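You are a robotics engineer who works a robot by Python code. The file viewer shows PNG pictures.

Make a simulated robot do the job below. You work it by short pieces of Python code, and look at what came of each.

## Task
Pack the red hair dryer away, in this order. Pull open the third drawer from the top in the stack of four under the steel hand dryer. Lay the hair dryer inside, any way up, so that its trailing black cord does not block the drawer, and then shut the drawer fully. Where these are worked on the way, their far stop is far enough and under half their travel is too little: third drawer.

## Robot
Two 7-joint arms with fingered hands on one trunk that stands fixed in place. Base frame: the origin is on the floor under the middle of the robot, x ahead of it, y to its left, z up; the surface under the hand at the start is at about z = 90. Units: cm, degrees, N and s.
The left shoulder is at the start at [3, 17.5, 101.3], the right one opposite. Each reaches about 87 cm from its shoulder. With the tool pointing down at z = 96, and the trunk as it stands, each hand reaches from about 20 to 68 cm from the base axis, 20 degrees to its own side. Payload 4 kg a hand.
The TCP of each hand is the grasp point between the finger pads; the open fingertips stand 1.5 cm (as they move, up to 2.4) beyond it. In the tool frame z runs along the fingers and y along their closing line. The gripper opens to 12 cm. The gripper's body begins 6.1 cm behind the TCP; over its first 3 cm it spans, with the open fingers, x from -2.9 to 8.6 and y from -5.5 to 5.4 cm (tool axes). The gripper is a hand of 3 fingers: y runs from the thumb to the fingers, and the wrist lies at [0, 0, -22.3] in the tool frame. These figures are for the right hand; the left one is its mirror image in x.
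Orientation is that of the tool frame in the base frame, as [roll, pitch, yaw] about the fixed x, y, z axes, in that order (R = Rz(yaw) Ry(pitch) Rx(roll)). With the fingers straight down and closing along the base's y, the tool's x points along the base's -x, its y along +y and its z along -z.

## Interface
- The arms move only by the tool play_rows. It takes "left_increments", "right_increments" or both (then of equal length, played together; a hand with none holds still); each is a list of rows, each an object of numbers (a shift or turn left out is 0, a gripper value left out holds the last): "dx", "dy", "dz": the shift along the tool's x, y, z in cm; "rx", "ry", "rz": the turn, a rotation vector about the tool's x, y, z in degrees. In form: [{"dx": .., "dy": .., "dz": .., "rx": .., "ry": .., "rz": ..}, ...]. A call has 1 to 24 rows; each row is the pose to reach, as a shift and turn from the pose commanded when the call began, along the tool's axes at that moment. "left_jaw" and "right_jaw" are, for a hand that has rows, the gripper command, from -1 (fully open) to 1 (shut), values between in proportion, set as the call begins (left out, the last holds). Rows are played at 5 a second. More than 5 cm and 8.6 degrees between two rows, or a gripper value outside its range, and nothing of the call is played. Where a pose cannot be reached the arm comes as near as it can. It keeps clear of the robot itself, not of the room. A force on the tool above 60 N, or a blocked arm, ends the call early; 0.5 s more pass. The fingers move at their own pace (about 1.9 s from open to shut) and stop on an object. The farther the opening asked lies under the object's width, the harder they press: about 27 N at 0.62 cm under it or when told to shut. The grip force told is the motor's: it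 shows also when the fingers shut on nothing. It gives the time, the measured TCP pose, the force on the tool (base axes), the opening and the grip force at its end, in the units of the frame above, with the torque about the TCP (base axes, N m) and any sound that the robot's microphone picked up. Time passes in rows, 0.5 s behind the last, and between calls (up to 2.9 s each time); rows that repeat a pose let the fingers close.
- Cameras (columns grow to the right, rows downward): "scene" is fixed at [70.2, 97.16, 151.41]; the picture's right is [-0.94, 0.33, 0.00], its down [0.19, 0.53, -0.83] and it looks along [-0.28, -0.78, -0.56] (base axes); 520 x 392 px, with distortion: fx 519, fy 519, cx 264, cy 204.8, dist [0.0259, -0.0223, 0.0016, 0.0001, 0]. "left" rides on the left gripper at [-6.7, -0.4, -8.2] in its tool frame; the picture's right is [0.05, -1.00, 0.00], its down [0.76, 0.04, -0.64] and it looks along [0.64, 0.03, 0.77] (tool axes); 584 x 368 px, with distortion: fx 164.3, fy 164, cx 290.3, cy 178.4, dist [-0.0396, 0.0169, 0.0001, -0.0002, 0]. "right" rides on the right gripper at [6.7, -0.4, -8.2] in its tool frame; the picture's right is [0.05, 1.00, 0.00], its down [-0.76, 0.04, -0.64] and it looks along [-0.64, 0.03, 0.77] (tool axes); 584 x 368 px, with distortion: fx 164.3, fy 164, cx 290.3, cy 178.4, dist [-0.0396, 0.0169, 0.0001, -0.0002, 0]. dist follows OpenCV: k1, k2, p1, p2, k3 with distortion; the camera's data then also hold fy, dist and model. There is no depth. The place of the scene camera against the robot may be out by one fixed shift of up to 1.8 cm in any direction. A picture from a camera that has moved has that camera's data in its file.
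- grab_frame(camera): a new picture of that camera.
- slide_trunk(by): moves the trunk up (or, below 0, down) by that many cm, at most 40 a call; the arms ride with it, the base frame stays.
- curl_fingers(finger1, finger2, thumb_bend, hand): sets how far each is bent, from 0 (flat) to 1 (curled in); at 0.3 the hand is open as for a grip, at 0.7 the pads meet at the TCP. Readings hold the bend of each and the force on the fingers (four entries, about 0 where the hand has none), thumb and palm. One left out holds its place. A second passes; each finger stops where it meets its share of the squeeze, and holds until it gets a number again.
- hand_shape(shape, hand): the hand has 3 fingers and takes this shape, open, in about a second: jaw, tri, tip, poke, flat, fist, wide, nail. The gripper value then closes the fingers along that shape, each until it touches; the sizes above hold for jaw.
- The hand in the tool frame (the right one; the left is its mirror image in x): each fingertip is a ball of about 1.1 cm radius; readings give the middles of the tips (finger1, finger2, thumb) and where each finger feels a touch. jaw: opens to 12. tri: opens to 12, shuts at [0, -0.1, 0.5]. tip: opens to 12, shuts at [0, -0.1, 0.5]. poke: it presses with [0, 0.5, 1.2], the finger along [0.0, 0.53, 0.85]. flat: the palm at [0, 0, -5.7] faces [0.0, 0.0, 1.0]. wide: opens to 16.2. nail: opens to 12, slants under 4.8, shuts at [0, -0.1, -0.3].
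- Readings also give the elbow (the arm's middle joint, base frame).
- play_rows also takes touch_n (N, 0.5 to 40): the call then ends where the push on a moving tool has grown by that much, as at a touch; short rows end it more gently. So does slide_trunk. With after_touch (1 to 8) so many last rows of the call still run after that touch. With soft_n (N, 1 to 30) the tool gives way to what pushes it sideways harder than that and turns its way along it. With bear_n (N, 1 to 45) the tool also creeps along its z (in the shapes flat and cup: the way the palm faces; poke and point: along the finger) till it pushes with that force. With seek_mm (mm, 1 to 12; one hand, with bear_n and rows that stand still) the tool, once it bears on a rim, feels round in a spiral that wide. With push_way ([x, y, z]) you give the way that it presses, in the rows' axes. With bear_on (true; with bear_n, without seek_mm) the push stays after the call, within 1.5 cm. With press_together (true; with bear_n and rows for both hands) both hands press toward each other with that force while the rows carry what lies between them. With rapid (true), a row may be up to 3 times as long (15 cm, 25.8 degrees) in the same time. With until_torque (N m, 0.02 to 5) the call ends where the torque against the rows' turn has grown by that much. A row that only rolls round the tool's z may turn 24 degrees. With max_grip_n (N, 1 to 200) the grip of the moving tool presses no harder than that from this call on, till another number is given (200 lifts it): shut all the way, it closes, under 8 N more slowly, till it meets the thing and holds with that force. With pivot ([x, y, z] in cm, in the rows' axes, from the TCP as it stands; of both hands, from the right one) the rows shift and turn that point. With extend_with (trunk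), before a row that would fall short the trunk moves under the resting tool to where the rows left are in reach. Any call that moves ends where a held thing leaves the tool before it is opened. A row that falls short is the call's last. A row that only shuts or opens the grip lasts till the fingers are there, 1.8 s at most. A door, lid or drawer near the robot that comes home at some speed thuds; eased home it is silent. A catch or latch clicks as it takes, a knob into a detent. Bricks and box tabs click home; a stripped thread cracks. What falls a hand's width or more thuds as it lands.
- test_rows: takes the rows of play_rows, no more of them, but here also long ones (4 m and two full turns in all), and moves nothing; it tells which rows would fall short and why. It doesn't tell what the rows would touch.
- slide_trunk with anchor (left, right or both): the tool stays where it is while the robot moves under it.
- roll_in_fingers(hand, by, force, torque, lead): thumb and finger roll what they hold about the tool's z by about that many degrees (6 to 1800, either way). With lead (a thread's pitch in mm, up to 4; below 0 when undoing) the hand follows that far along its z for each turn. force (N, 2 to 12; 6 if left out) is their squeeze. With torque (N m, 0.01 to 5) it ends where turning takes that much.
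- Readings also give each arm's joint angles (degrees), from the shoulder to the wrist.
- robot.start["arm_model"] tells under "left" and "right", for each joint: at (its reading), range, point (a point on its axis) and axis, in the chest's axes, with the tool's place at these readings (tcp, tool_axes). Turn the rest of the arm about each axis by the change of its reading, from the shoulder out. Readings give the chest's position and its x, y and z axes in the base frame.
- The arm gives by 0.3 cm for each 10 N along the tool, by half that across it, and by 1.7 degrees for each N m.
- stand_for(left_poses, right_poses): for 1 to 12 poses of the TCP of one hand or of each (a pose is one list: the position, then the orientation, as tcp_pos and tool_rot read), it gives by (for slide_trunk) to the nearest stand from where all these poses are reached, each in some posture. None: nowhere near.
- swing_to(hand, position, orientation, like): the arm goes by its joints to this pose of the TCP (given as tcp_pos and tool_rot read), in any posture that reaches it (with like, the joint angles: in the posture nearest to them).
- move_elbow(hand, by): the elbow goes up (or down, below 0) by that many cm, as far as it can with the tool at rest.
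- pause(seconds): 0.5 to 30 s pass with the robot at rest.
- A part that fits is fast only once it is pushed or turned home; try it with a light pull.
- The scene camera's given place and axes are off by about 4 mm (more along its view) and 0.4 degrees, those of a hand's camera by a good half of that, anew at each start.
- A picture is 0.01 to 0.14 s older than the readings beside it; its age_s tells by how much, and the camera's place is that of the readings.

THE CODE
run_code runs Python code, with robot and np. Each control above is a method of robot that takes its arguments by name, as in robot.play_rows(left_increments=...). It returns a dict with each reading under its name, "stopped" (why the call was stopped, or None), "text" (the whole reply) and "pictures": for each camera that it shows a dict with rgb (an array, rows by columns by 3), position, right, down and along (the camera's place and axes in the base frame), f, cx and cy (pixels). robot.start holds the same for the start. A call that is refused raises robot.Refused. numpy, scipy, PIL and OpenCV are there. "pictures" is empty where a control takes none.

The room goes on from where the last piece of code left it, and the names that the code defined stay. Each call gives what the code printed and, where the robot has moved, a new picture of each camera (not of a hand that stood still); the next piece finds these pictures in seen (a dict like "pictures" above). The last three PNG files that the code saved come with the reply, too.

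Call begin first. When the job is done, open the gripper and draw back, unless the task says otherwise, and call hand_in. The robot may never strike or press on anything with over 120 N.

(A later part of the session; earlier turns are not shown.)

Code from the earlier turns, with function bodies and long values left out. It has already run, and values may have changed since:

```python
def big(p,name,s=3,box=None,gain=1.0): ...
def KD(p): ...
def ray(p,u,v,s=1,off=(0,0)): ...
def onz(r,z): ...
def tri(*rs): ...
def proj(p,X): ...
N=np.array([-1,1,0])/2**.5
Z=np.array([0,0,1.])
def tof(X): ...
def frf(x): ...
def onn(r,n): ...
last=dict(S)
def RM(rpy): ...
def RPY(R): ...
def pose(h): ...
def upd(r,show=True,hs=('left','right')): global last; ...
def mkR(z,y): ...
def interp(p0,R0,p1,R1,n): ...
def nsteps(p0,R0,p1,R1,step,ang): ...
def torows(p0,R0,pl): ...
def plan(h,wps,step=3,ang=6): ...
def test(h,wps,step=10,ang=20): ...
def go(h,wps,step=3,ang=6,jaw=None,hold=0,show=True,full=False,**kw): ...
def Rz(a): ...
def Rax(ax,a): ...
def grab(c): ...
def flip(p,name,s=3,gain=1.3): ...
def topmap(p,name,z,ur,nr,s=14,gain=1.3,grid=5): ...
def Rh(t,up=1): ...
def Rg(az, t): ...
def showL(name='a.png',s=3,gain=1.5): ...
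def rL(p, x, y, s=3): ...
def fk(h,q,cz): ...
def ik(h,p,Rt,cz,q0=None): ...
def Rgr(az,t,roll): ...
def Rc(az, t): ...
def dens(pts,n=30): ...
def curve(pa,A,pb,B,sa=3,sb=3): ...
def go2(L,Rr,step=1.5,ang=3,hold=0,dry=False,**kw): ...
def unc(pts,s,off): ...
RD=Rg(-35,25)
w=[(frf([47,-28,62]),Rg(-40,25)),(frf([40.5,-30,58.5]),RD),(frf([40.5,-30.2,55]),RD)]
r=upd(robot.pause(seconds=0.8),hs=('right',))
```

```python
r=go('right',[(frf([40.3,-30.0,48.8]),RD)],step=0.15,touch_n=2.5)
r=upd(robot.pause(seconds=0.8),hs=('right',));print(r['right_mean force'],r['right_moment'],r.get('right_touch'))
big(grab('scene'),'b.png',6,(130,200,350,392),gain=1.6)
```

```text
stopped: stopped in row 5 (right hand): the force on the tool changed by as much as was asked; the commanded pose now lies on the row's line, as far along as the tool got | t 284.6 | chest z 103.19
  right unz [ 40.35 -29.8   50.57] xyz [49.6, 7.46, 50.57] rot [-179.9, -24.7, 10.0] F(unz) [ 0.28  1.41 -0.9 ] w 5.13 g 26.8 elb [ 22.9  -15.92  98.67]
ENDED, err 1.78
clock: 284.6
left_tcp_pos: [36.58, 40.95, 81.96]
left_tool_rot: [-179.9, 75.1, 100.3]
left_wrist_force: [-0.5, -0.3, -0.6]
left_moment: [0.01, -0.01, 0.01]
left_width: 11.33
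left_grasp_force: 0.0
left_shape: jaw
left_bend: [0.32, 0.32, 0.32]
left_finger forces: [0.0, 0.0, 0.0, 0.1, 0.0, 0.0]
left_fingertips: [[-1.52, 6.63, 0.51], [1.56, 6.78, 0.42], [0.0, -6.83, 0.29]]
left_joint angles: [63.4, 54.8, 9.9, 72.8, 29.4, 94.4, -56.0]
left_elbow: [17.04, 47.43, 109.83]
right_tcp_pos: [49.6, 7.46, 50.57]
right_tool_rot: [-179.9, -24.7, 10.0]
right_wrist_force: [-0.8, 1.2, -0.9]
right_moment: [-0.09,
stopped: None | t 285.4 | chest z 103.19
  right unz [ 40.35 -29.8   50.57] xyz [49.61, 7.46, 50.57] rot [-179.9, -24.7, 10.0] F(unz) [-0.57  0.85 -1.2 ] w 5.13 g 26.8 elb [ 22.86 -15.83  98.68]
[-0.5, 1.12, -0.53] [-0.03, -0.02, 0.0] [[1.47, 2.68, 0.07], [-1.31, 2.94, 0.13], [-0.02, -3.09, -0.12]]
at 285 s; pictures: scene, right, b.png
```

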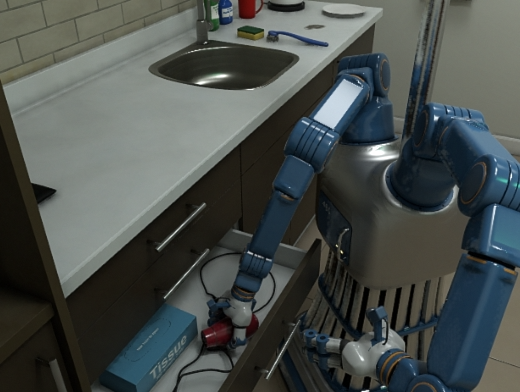

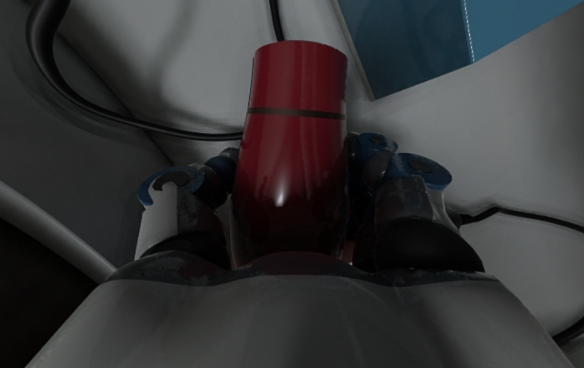

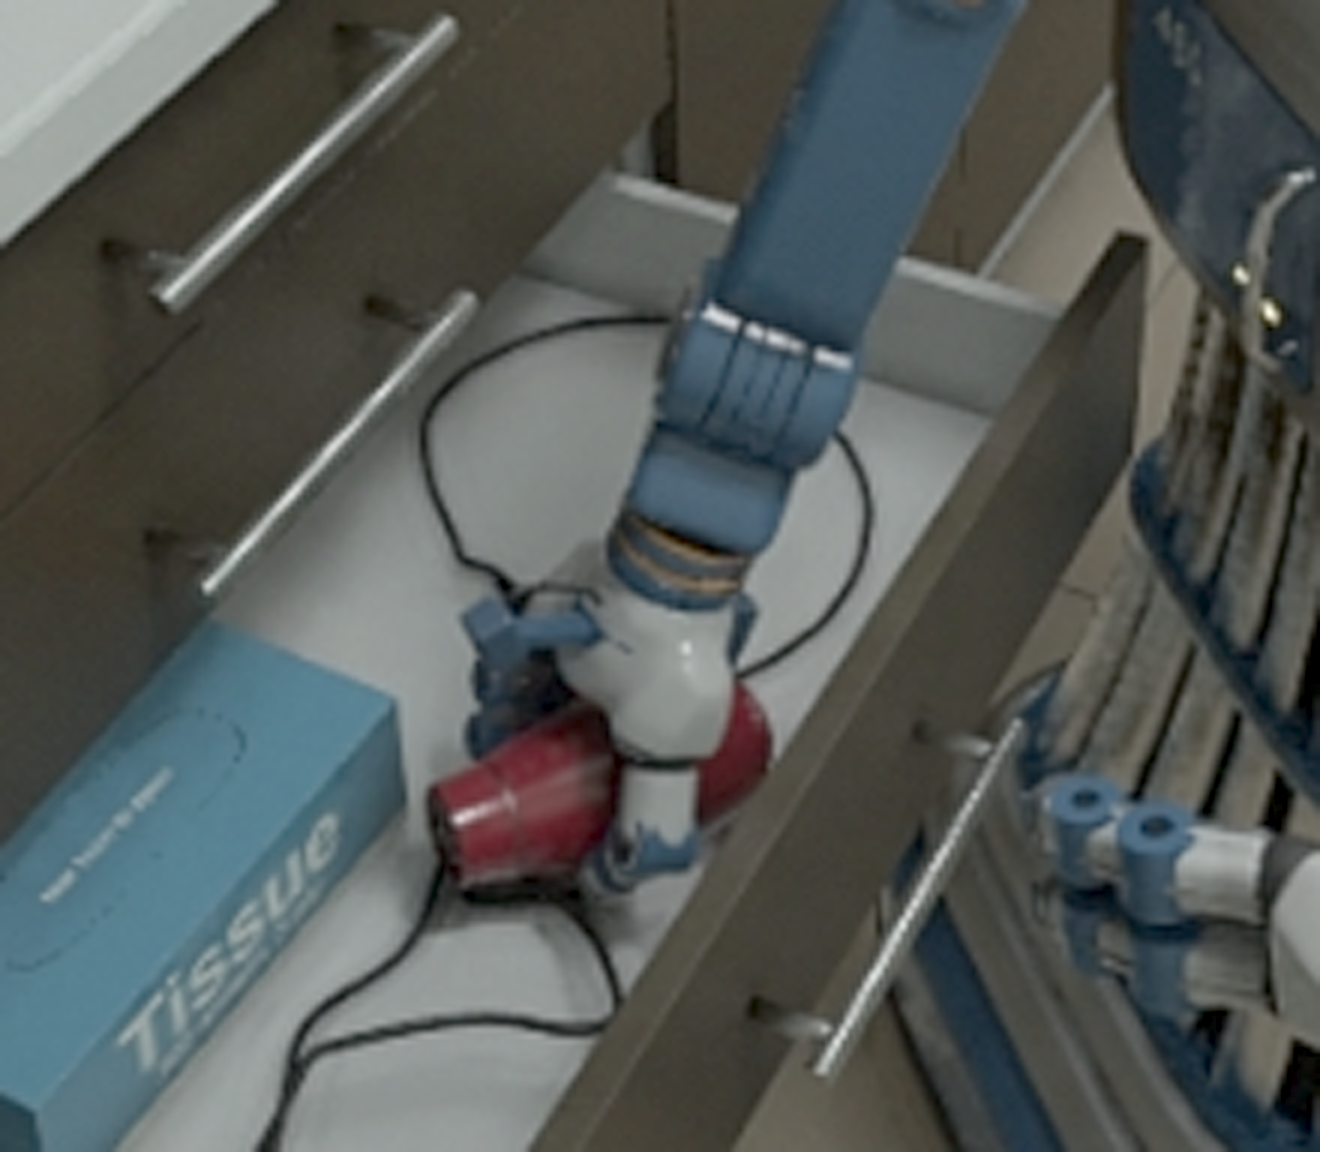

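```python
r=go('right',[(None,RD)],jaw=-0.3,hold=8)
print(r.get('right_touch'),r['right_finger forces'])
p=pose('right')[0]
r=go('right',[(p+7*Z,RD)],step=0.5,touch_n=4)
print(r.get('right_touch'),r['right_finger forces'])
if not r['stopped']:
    r=go('right',[(frf([40,-29,70]),RD)],step=1.5,jaw=-1)
    D1=grab('right');big(D1,'a.png',3,gain=1.8)
big(grab('scene'),'b.png',6,(130,200,350,392),gain=1.6)
```

```text
stopped: None | t 287.5 | chest z 103.19
  right unz [ 40.26 -29.98  50.56] xyz [49.67, 7.27, 50.56] rot [179.8, -25.0, 10.1] F(unz) [ 0.85 -1.56 -0.1 ] w 7.92 g 0.0 elb [ 23.07 -15.73  98.87]
[None, [-2.56, 5.81, -1.78], None] [0.0, 0.7, 0.0, 0.0, 0.0, 0.0]
stopped: None | t 290.7 | chest z 103.19
  right unz [ 40.29 -29.92  57.41] xyz [49.65, 7.33, 57.41] rot [-179.7, -25.3, 10.0] F(unz) [-0.64  0.92  0.5 ] w 7.88 g 0.0 elb [ 23.27 -15.8  105.53]
None [0.0, 0.1, 0.0, 0.0, 0.1, 0.0]
stopped: None | t 292.8 | chest z 103.19
  right unz [ 39.95 -29.05  70.11] xyz [48.79, 7.71, 70.11] rot [179.8, -25.1, 10.2] F(unz) [-0.   -0.42  0.  ] w 11.95 g 0.1 elb [ 20.09 -15.48 117.21]
at 293 s; pictures: scene, right, a.png, b.png
```

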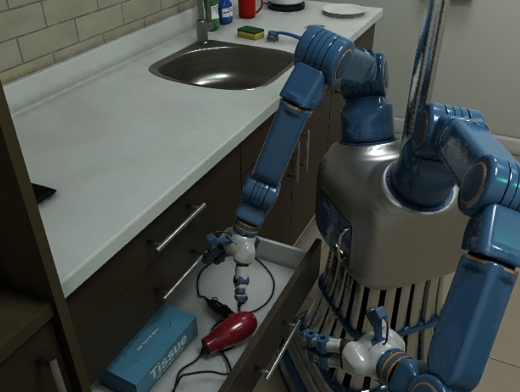

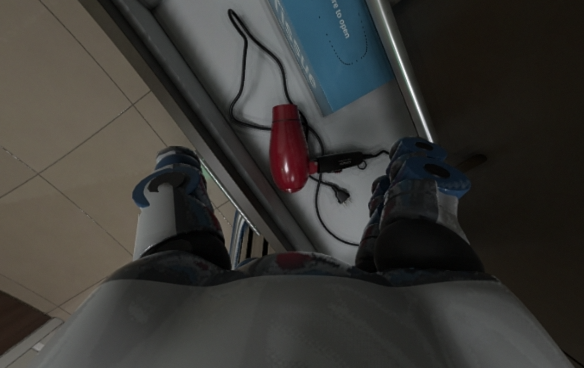

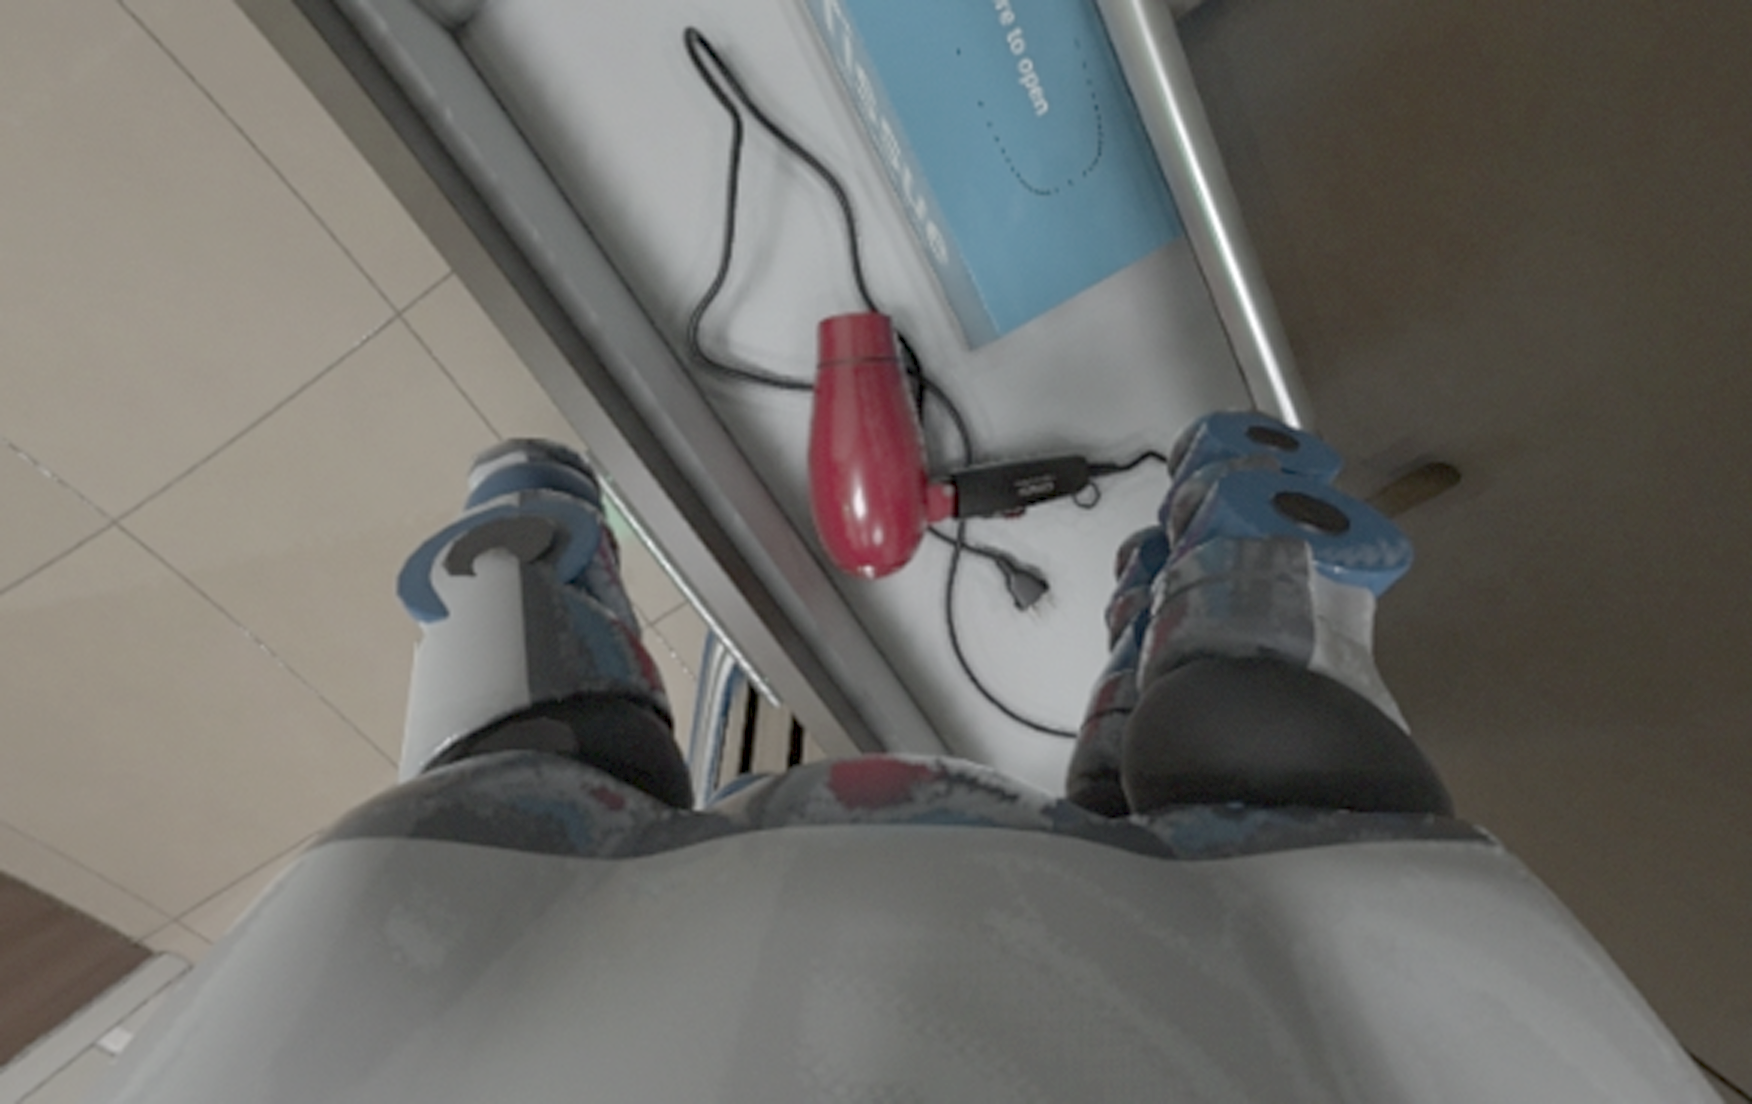

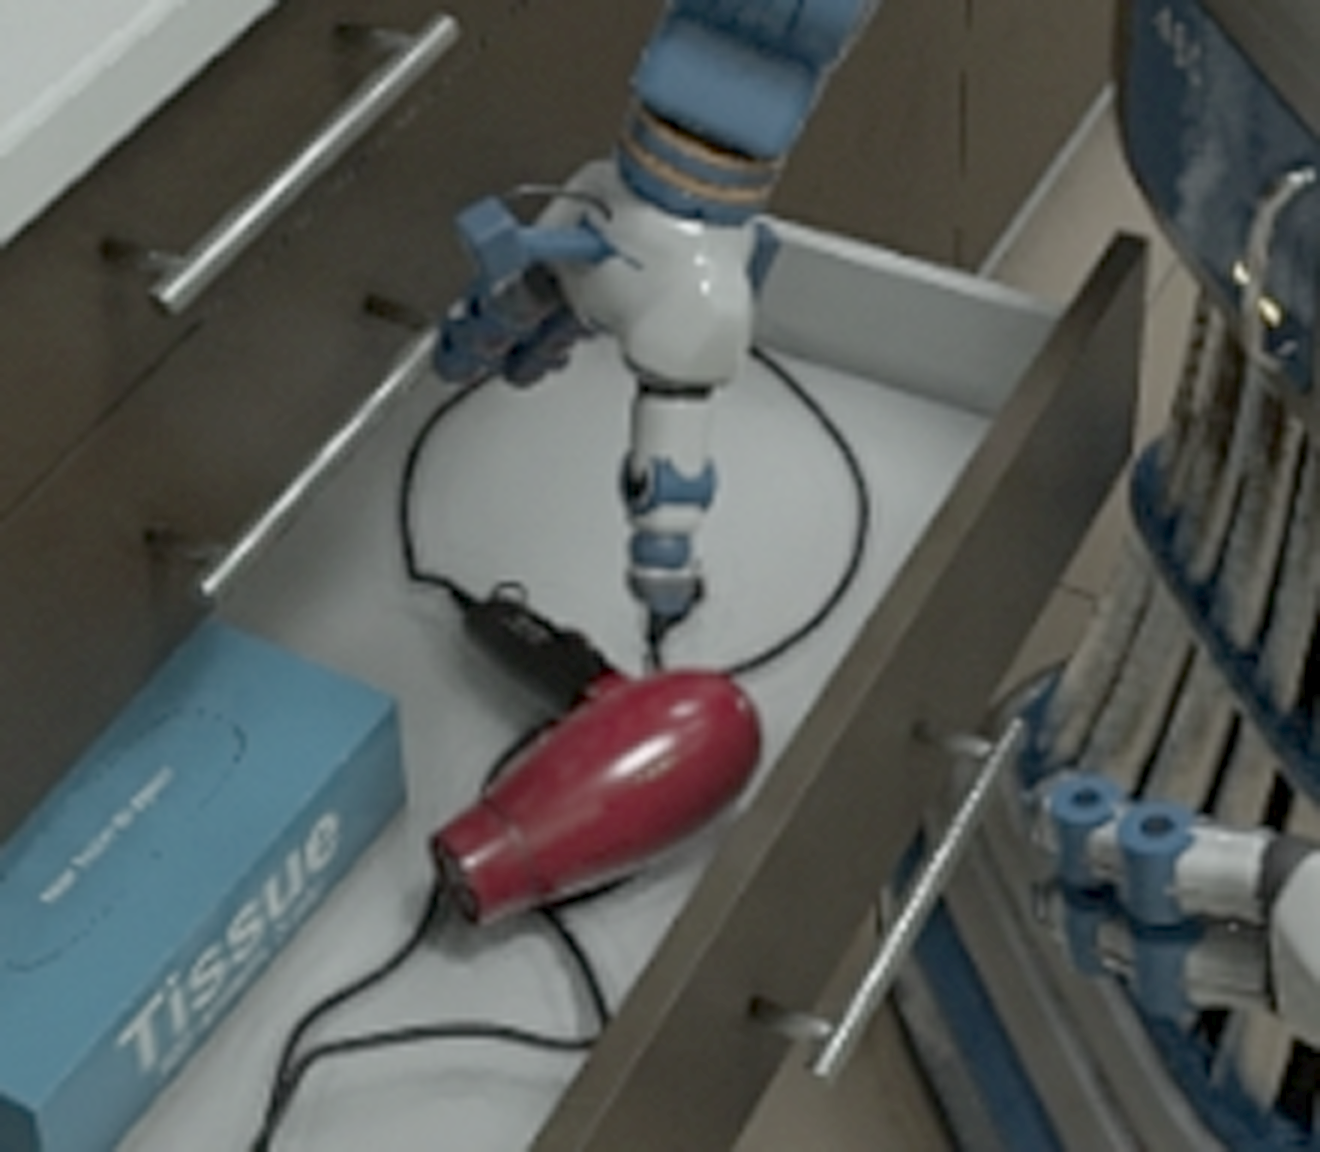

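```python
s7=grab('scene')
r=go('right',[(frf([32,-29,82]),Rg(-10,18))],step=2,ang=4)
D2=grab('right');big(D2,'a.png',5,(170,0,420,260),gain=1.8)
x,e=tri(ray(D1,692,348,3),ray(s7,607,1040,6,(130,200)));print('kink',tof(x),e)
x,e=tri(ray(D1,1152,456,3),ray(s7,413,574,6,(130,200)));print('at handle',tof(x),e)
x,e=tri(ray(D1,868,574,3),ray(s7,738,700,6,(130,200)));print('back',tof(x),e)
big(grab('scene'),'b.png',6,(130,200,350,392),gain=1.6)
```

```text
stopped: None | t 294.9 | chest z 103.21
  right unz [ 32.16 -28.86  81.97] xyz [43.15, 2.33, 81.97] rot [-179.9, -17.9, 34.9] F(unz) [ 0.14 -0.14  0.3 ] w 11.94 g 0.2 elb [  7.9  -26.95 128.48]
kink [ 50.16 -23.04  49.25] [0.67, 0.67]
at handle [ 28.58 -45.25  46.63] [0.5, 0.5]
back [ 33.35 -25.08  51.39] [0.17, 0.17]
at 295 s; pictures: scene, right, a.png, b.png
```

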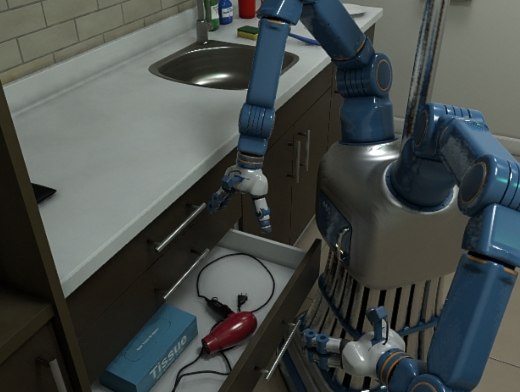

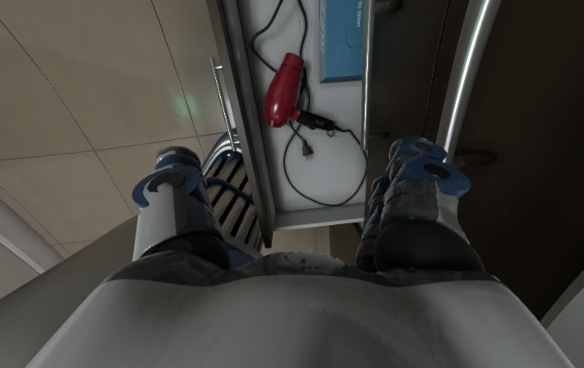

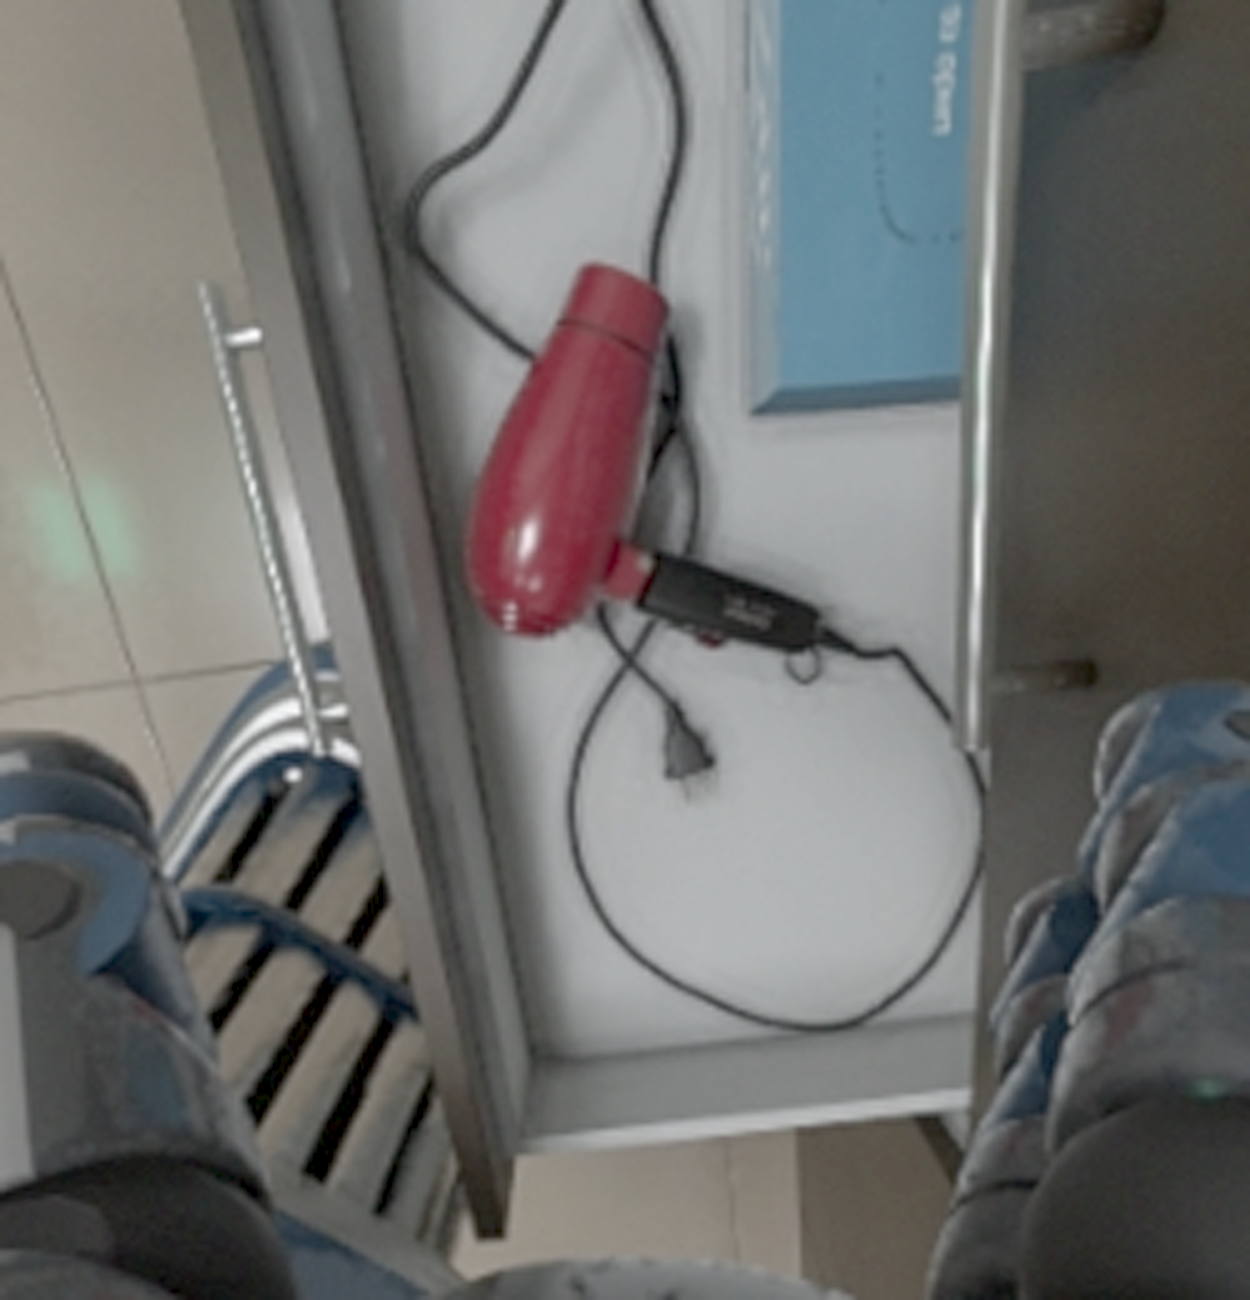

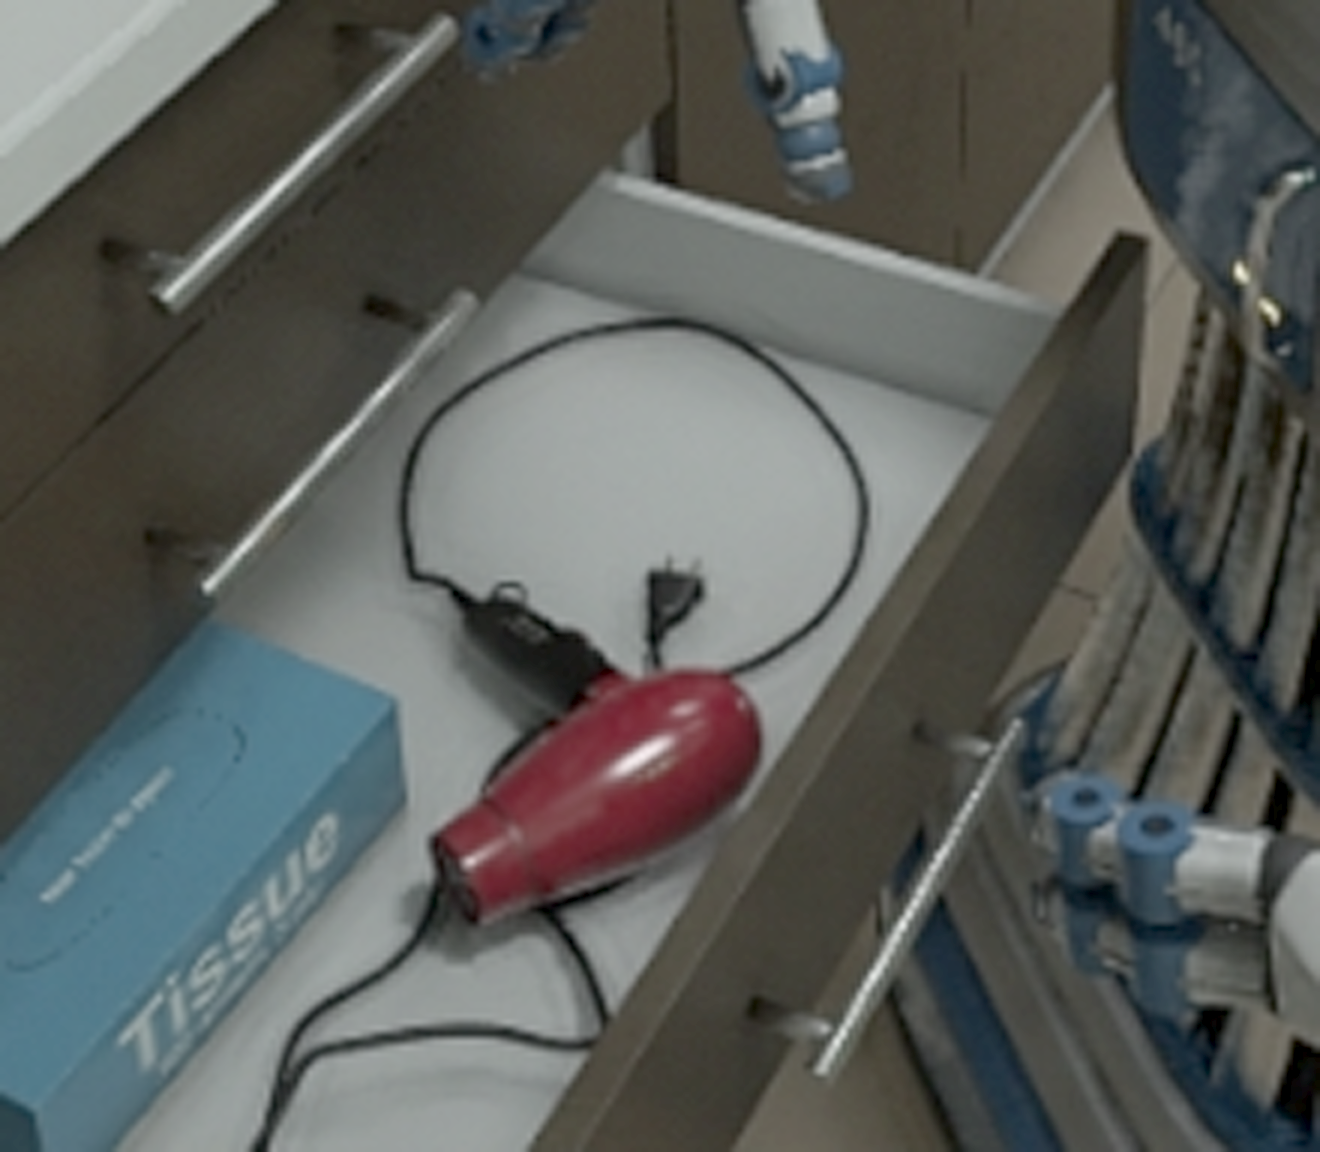

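```python
r=go('right',[(frf([24,-30,102]),Rg(0,10))],step=2.5,ang=4)
RH=Rh(24,-1);zt=RH[:,2];bar=frf([38.5,-15.0,51.2])
w=[(frf([46,2,66]),Rh(35,-1)),(bar-6*zt,RH)]
r=test('left',w+[(bar+0.6*zt,RH),(bar+0.6*zt-27*N,RH)],step=5,ang=10)
if 'every row is in reach' in r:
    r=go('left',w,step=2,ang=4,jaw=0.4,hold=2);print(last['left_joint angles'])
    E1=grab('left');big(E1,'a.png',3,gain=1.7)
    print(proj(E1,[frf([u,-15,51.2]) for u in (28.6,38.5,46)])*3+1)
```

```text
stopped: None | t 297.8 | chest z 103.21
  right unz [ 24.03 -30.24 102.07] xyz [38.37, -4.39, 102.07] rot [-179.7, -9.8, 44.7] F(unz) [0.42 0.28 0.6 ] w 11.94 g 0.1 elb [ -8.52 -26.3  134.58]
every row is in reach
left fingertips at the last pose, as now bent (base frame): [[56.9, -0.2, 44.6], [54.7, -2.3, 44.5], [59.6, -5.1, 57.1]]
stopped: None | t 303.1 | chest z 103.21
  left unz [47.23  2.12 68.26] xyz [31.9, 34.9, 68.26] rot [-119.8, 11.3, -143.8] F(unz) [ 0.07  0.21 -0.4 ] w 3.45 g 0.1 elb [ 44.62  23.46 109.81]
stopped: None | t 306.4 | chest z 103.21
  left unz [38.47 -9.49 53.61] xyz [33.91, 20.49, 53.61] rot [-114.3, 0.2, -135.3] F(unz) [0.35 0.64 0.3 ] w 3.45 g 0.0 elb [44.29 20.56 91.72]
[65.8, 86.1, 4.7, 98.7, 82.1, 47.1, -23.1]
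[[885.77 616.84]
 [872.77 406.32]
 [852.57  82.79]]
at 306 s; pictures: scene, right, left, a.png
```

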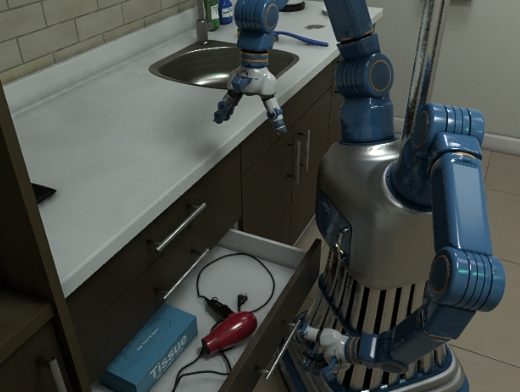

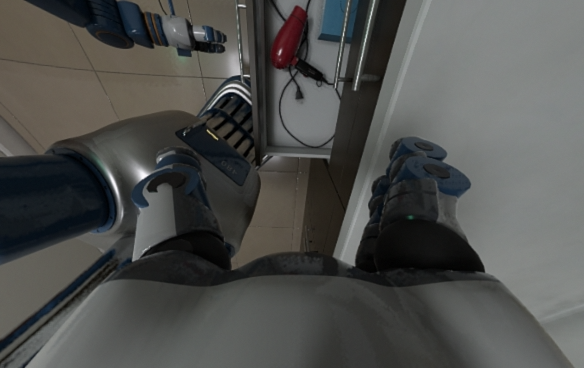

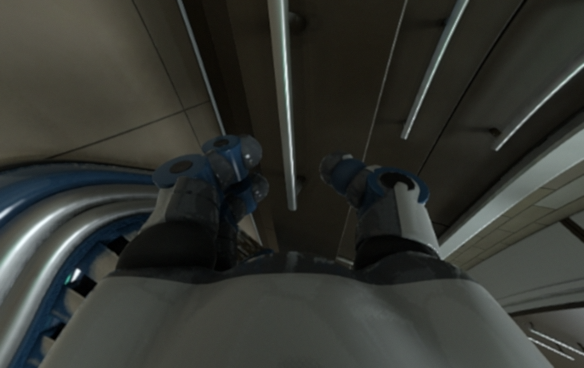

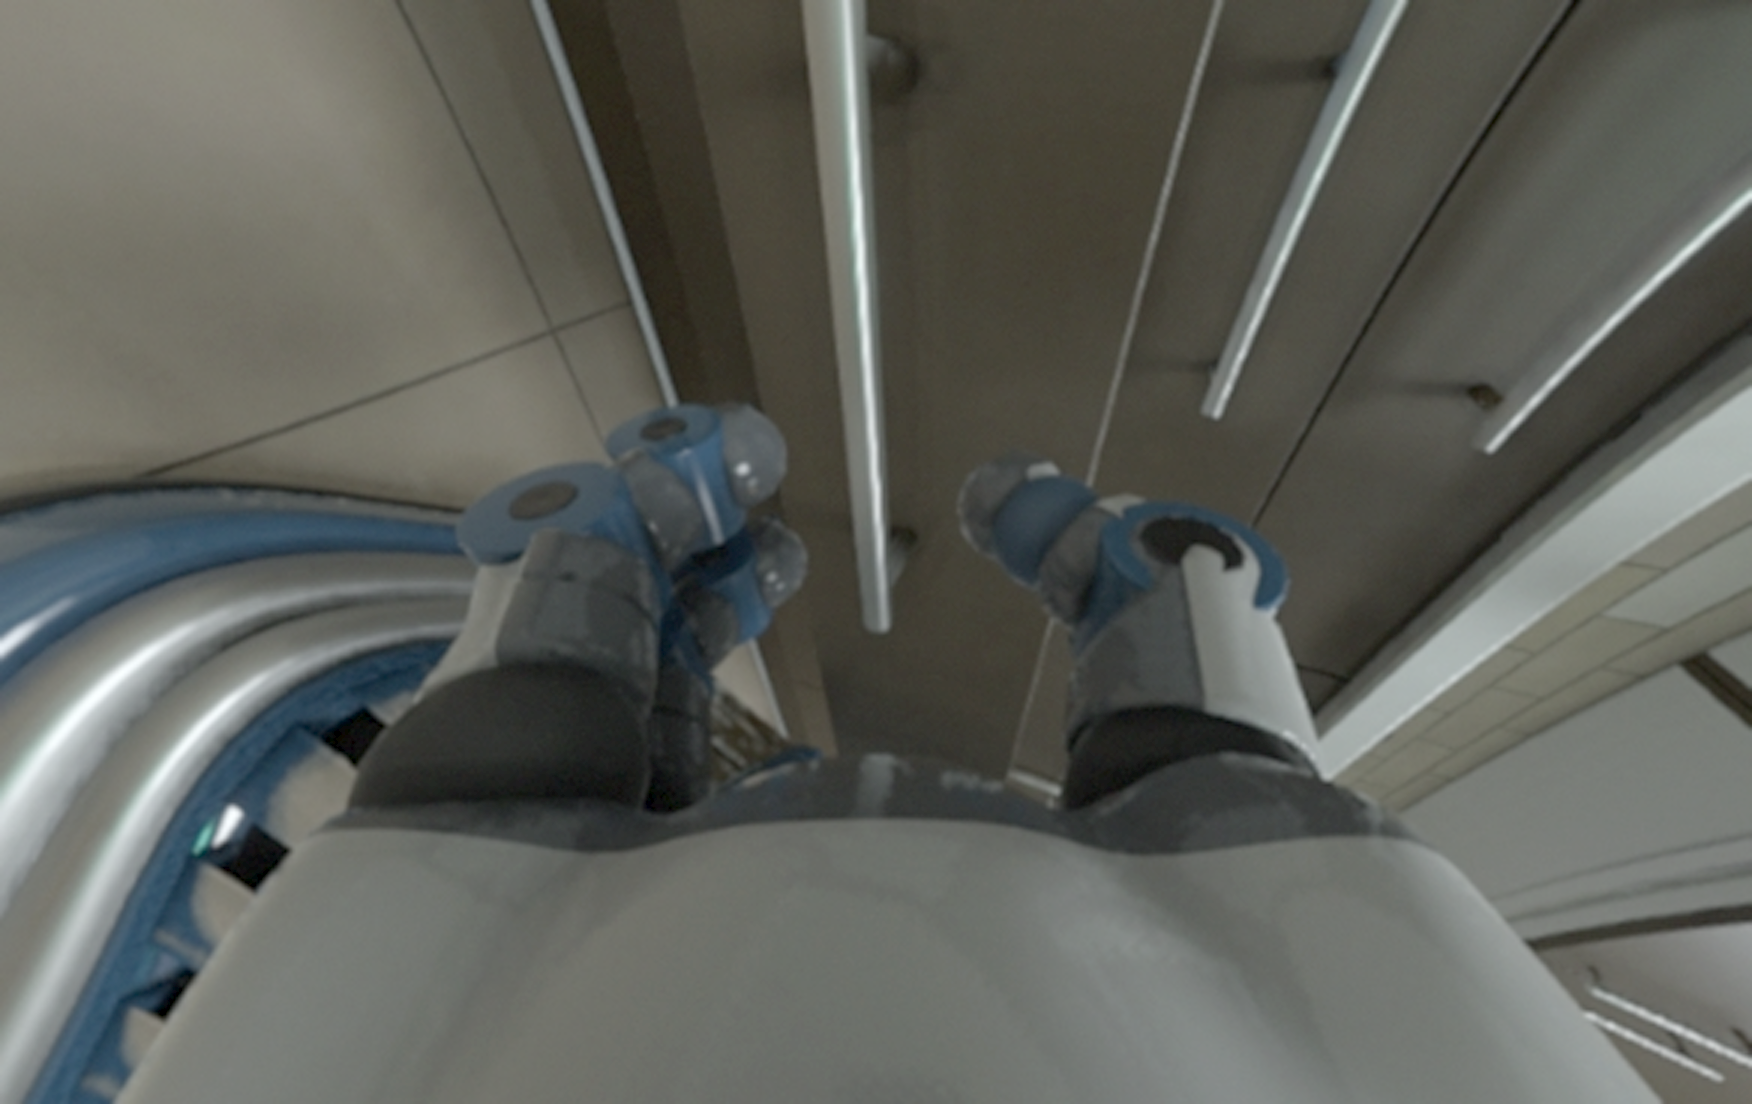

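```python
bar=frf([38.5,-14.9,50.95])
r=go('left',[(bar-0.1*zt,RH)],step=0.6,touch_n=4)
r=go('left',[(None,RH)],jaw=1,hold=8,max_grip_n=25)
print(r.get('left_touch'),r['left_finger forces'],r['left_fingertips'])
p0=pose('left')[0].copy()
r=go('left',[(p0-20*N,RH)],step=0.5,touch_n=14)
print(r.get('left_touch'),r['left_finger forces'])
big(grab('scene'),'b.png',6,(100,200,320,392),gain=1.6);big(grab('right'),'a.png',5,(170,0,420,260),gain=1.8)
```

```text
stopped: None | t 309.3 | chest z 103.21
  left unz [ 38.59 -14.76  51.12] xyz [37.72, 16.85, 51.12] rot [-113.7, 0.0, -134.8] F(unz) [-0.07  1.06 -0.7 ] w 3.45 g 0.1 elb [43.76 17.11 88.39]
stopped: None | t 311.5 | chest z 103.2
  left unz [ 38.59 -14.71  50.72] xyz [37.69, 16.89, 50.72] rot [-114.0, 0.0, -135.2] F(unz) [-0.78  0.49 -4.6 ] w 0.38 g 24.6 elb [43.86 16.89 88.3 ]
[[-1.51, 0.91, -0.57], [1.53, 0.88, -0.6], [0.05, -0.15, -0.6]] [10.7, 12.8, 0.0, 0.0, 15.3, 0.0] [[-1.48, 0.95, 0.52], [1.53, 0.91, 0.75], [0.02, -0.85, 0.04]]
stopped: None | t 316.8 | chest z 103.22
  left unz [ 38.59 -26.86  50.57] xyz [46.28, 8.3, 50.57] rot [-113.9, 0.2, -135.1] F(unz) [  1.41  -0.71 -11.7 ] w 0.29 g 25.2 elb [42.75  9.72 85.85]
stopped: None | t 320.4 | chest z 103.22
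  left unz [ 38.66 -34.79  50.76] xyz [51.94, 2.74, 50.76] rot [-114.1, -0.2, -134.8] F(unz) [  0.28   0.42 -13.  ] w 0.26 g 25.1 elb [41.39  4.   84.58]
[[-1.51, 0.92, -0.87], [1.59, 0.99, -0.85], [0.01, 0.03, -0.73]] [9.9, 12.8, 0.0, 0.1, 11.2, 0.0]
at 320 s; pictures: scene, left, b.png, a.png
```

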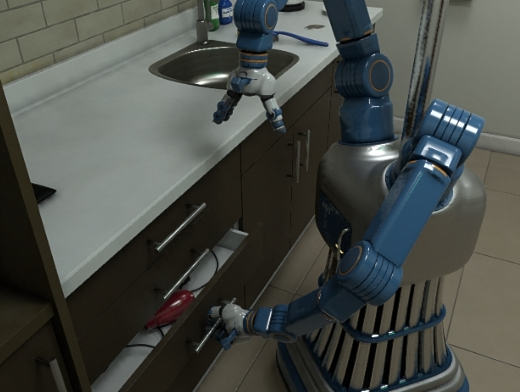

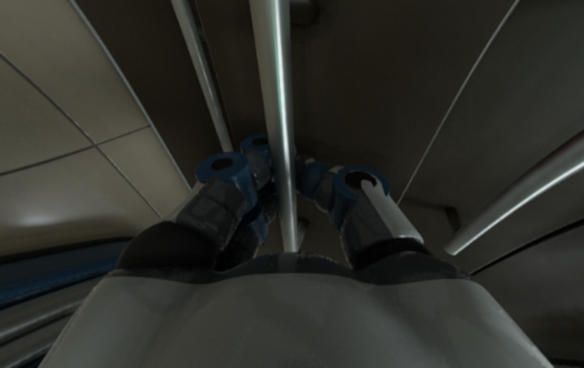

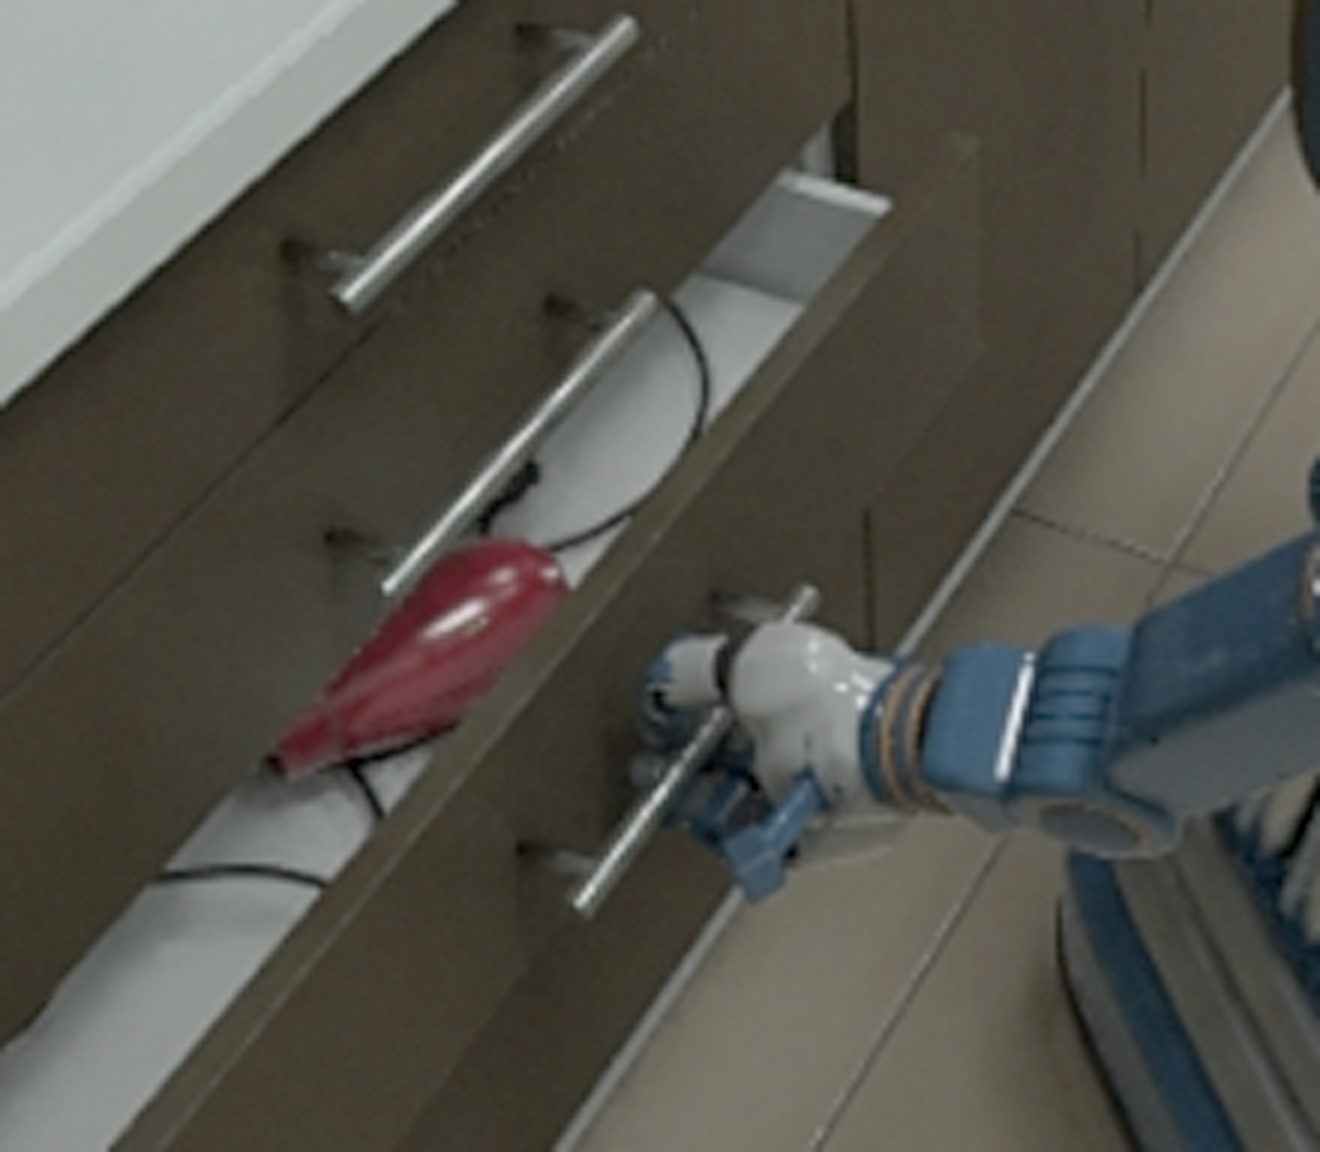

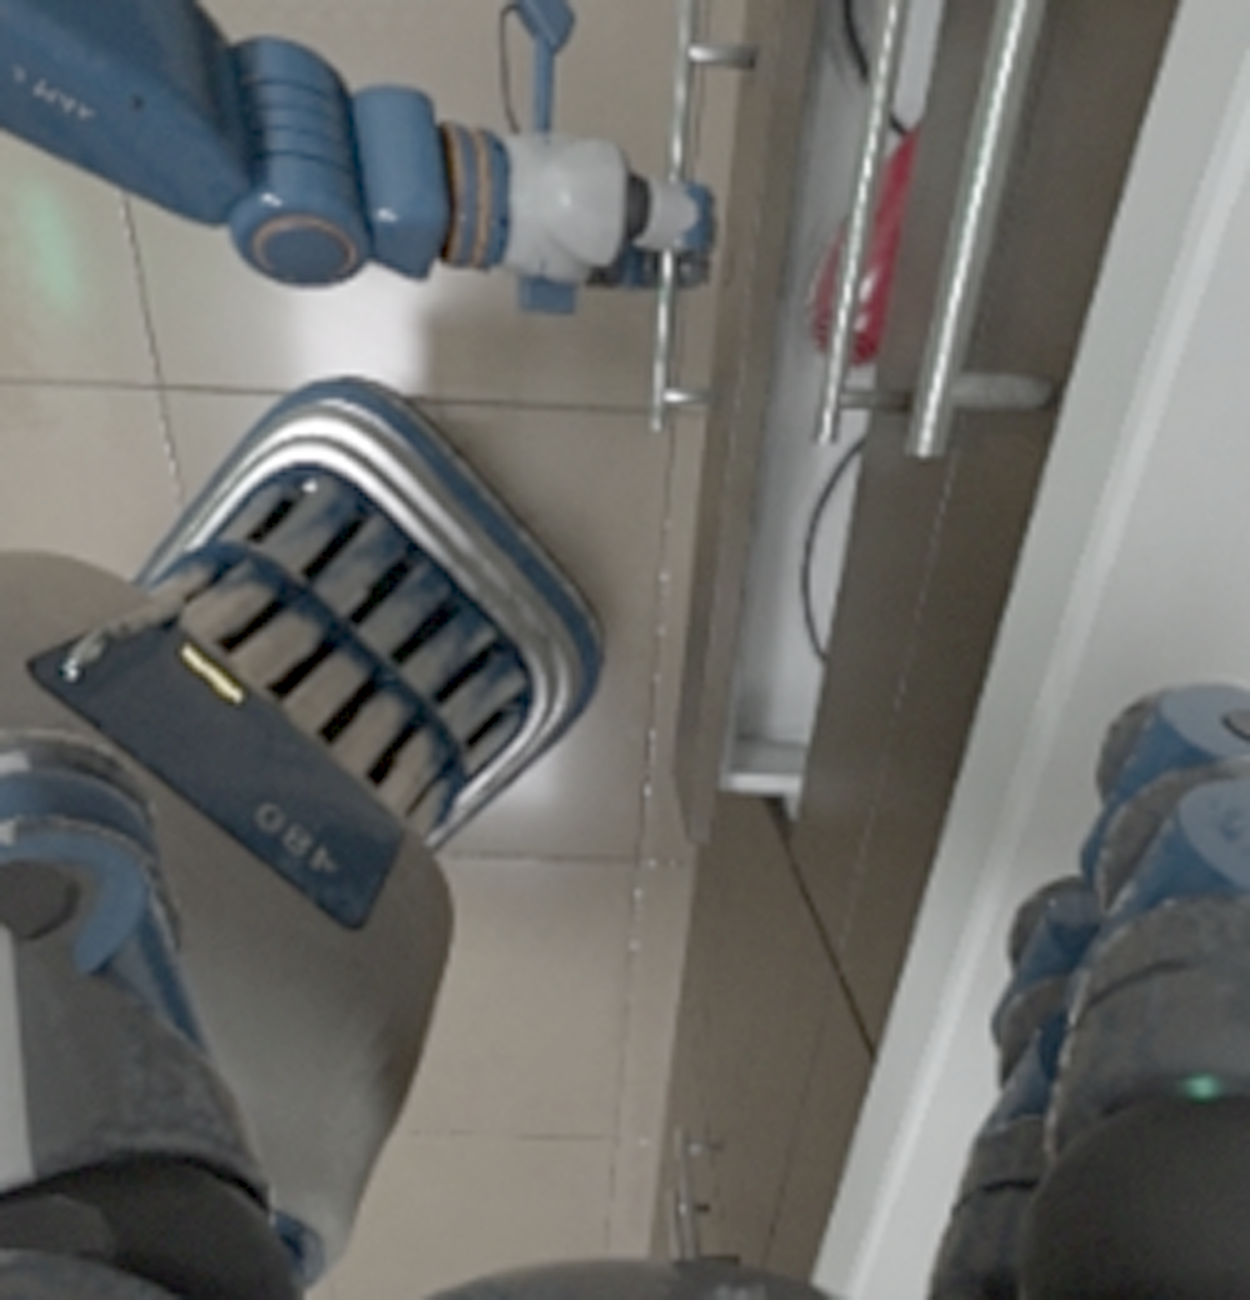

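```python
p1=pose('left')[0].copy()
r=go('left',[(p1-0.35*Z,RH)],step=0.15,hold=2)
p1=pose('left')[0].copy()-0.1*Z
r=go('left',[(p1-4.5*N,RH)],step=0.35,touch_n=14,hold=2);print(r.get('left_mean force'))
p1=pose('left')[0].copy()
r=go('left',[(p1-3.4*N,RH)],step=0.15,touch_n=10)
r=upd(robot.pause(seconds=1),hs=('left',));print(tof(r['left_mean force']),r.get('left_touch'))
big(grab('scene'),'b.png',6,(100,200,320,392),gain=1.9);big(grab('left'),'a.png',3,gain=1.8)
```

```text
stopped: None | t 321.5 | chest z 103.23
  left unz [ 38.81 -34.85  50.63] xyz [52.08, 2.8, 50.63] rot [-113.8, -0.1, -135.2] F(unz) [-2.33 -1.06 -3.4 ] w 0.26 g 25.3 elb [41.42  3.37 84.38]
stopped: None | t 324.7 | chest z 103.23
  left unz [ 38.73 -39.19  50.29] xyz [55.1, -0.33, 50.29] rot [-114.2, 0.0, -135.0] F(unz) [-0.71 -0.42 -4.5 ] w 0.23 g 24.9 elb [39.91  0.08 83.83]
[0.47, 0.7, -5.29]
stopped: stopped in row 19 (left hand): the force on the tool changed by as much as was asked; the commanded pose now lies on the row's line, as far along as the tool got | t 328.9 | chest z 103.23
  left unz [ 38.55 -42.28  50.48] xyz [57.16, -2.64, 50.48] rot [-113.7, 0.1, -135.2] F(unz) [ 1.63 -7.99 -8.9 ] w 0.23 g 25.5 elb [38.45 -2.64 83.52]
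ENDED, err 0.4
clock: 328.9
left_tcp_pos: [57.16, -2.64, 50.48]
left_tool_rot: [-113.7, 0.1, -135.2]
left_wrist_force: [6.8, -4.5, -8.9]
left_moment: [-0.08, -0.17, -0.07]
left_width: 0.23
left_grasp_force: 25.5
left_shape: jaw
left_bend: [0.75, 0.74, 0.8]
left_finger forces: [8.3, 11.6, 0.0, 0.0, 13.9, 0.1]
left_fingertips: [[-1.59, 0.47, 0.49], [1.48, 0.59, 0.57], [0.0, -0.58, -0.24]]
left_touch: [[-1.56, 0.7, -1.22], [1.39, 0.7, -1.31], [-0.02, -0.21, -0.8]]
left_joint angles: [31.6, 112.8, 26.9, 57.9, 96.2, 27.9, -13.2]
left_elbow: [29.05, 25.32, 83.52]
right_tcp_pos: [38.45, -4.35, 101.91]
right_tool_ro
stopped: None | t 329.9 | chest z 103.22
  left unz [ 38.56 -42.29  50.48] xyz [57.17, -2.64, 50.48] rot [-113.7, 0.1, -135.2] F(unz) [  2.05  -5.73 -10.3 ] w 0.23 g 25.2 elb [38.45 -2.64 83.52]
[ 1.   -6.87 -9.7 ] [[-1.6, 0.68, -1.24], [1.51, 0.7, -1.34], [-0.02, -0.07, -0.71]]
at 330 s; pictures: scene, left, b.png, a.png
```

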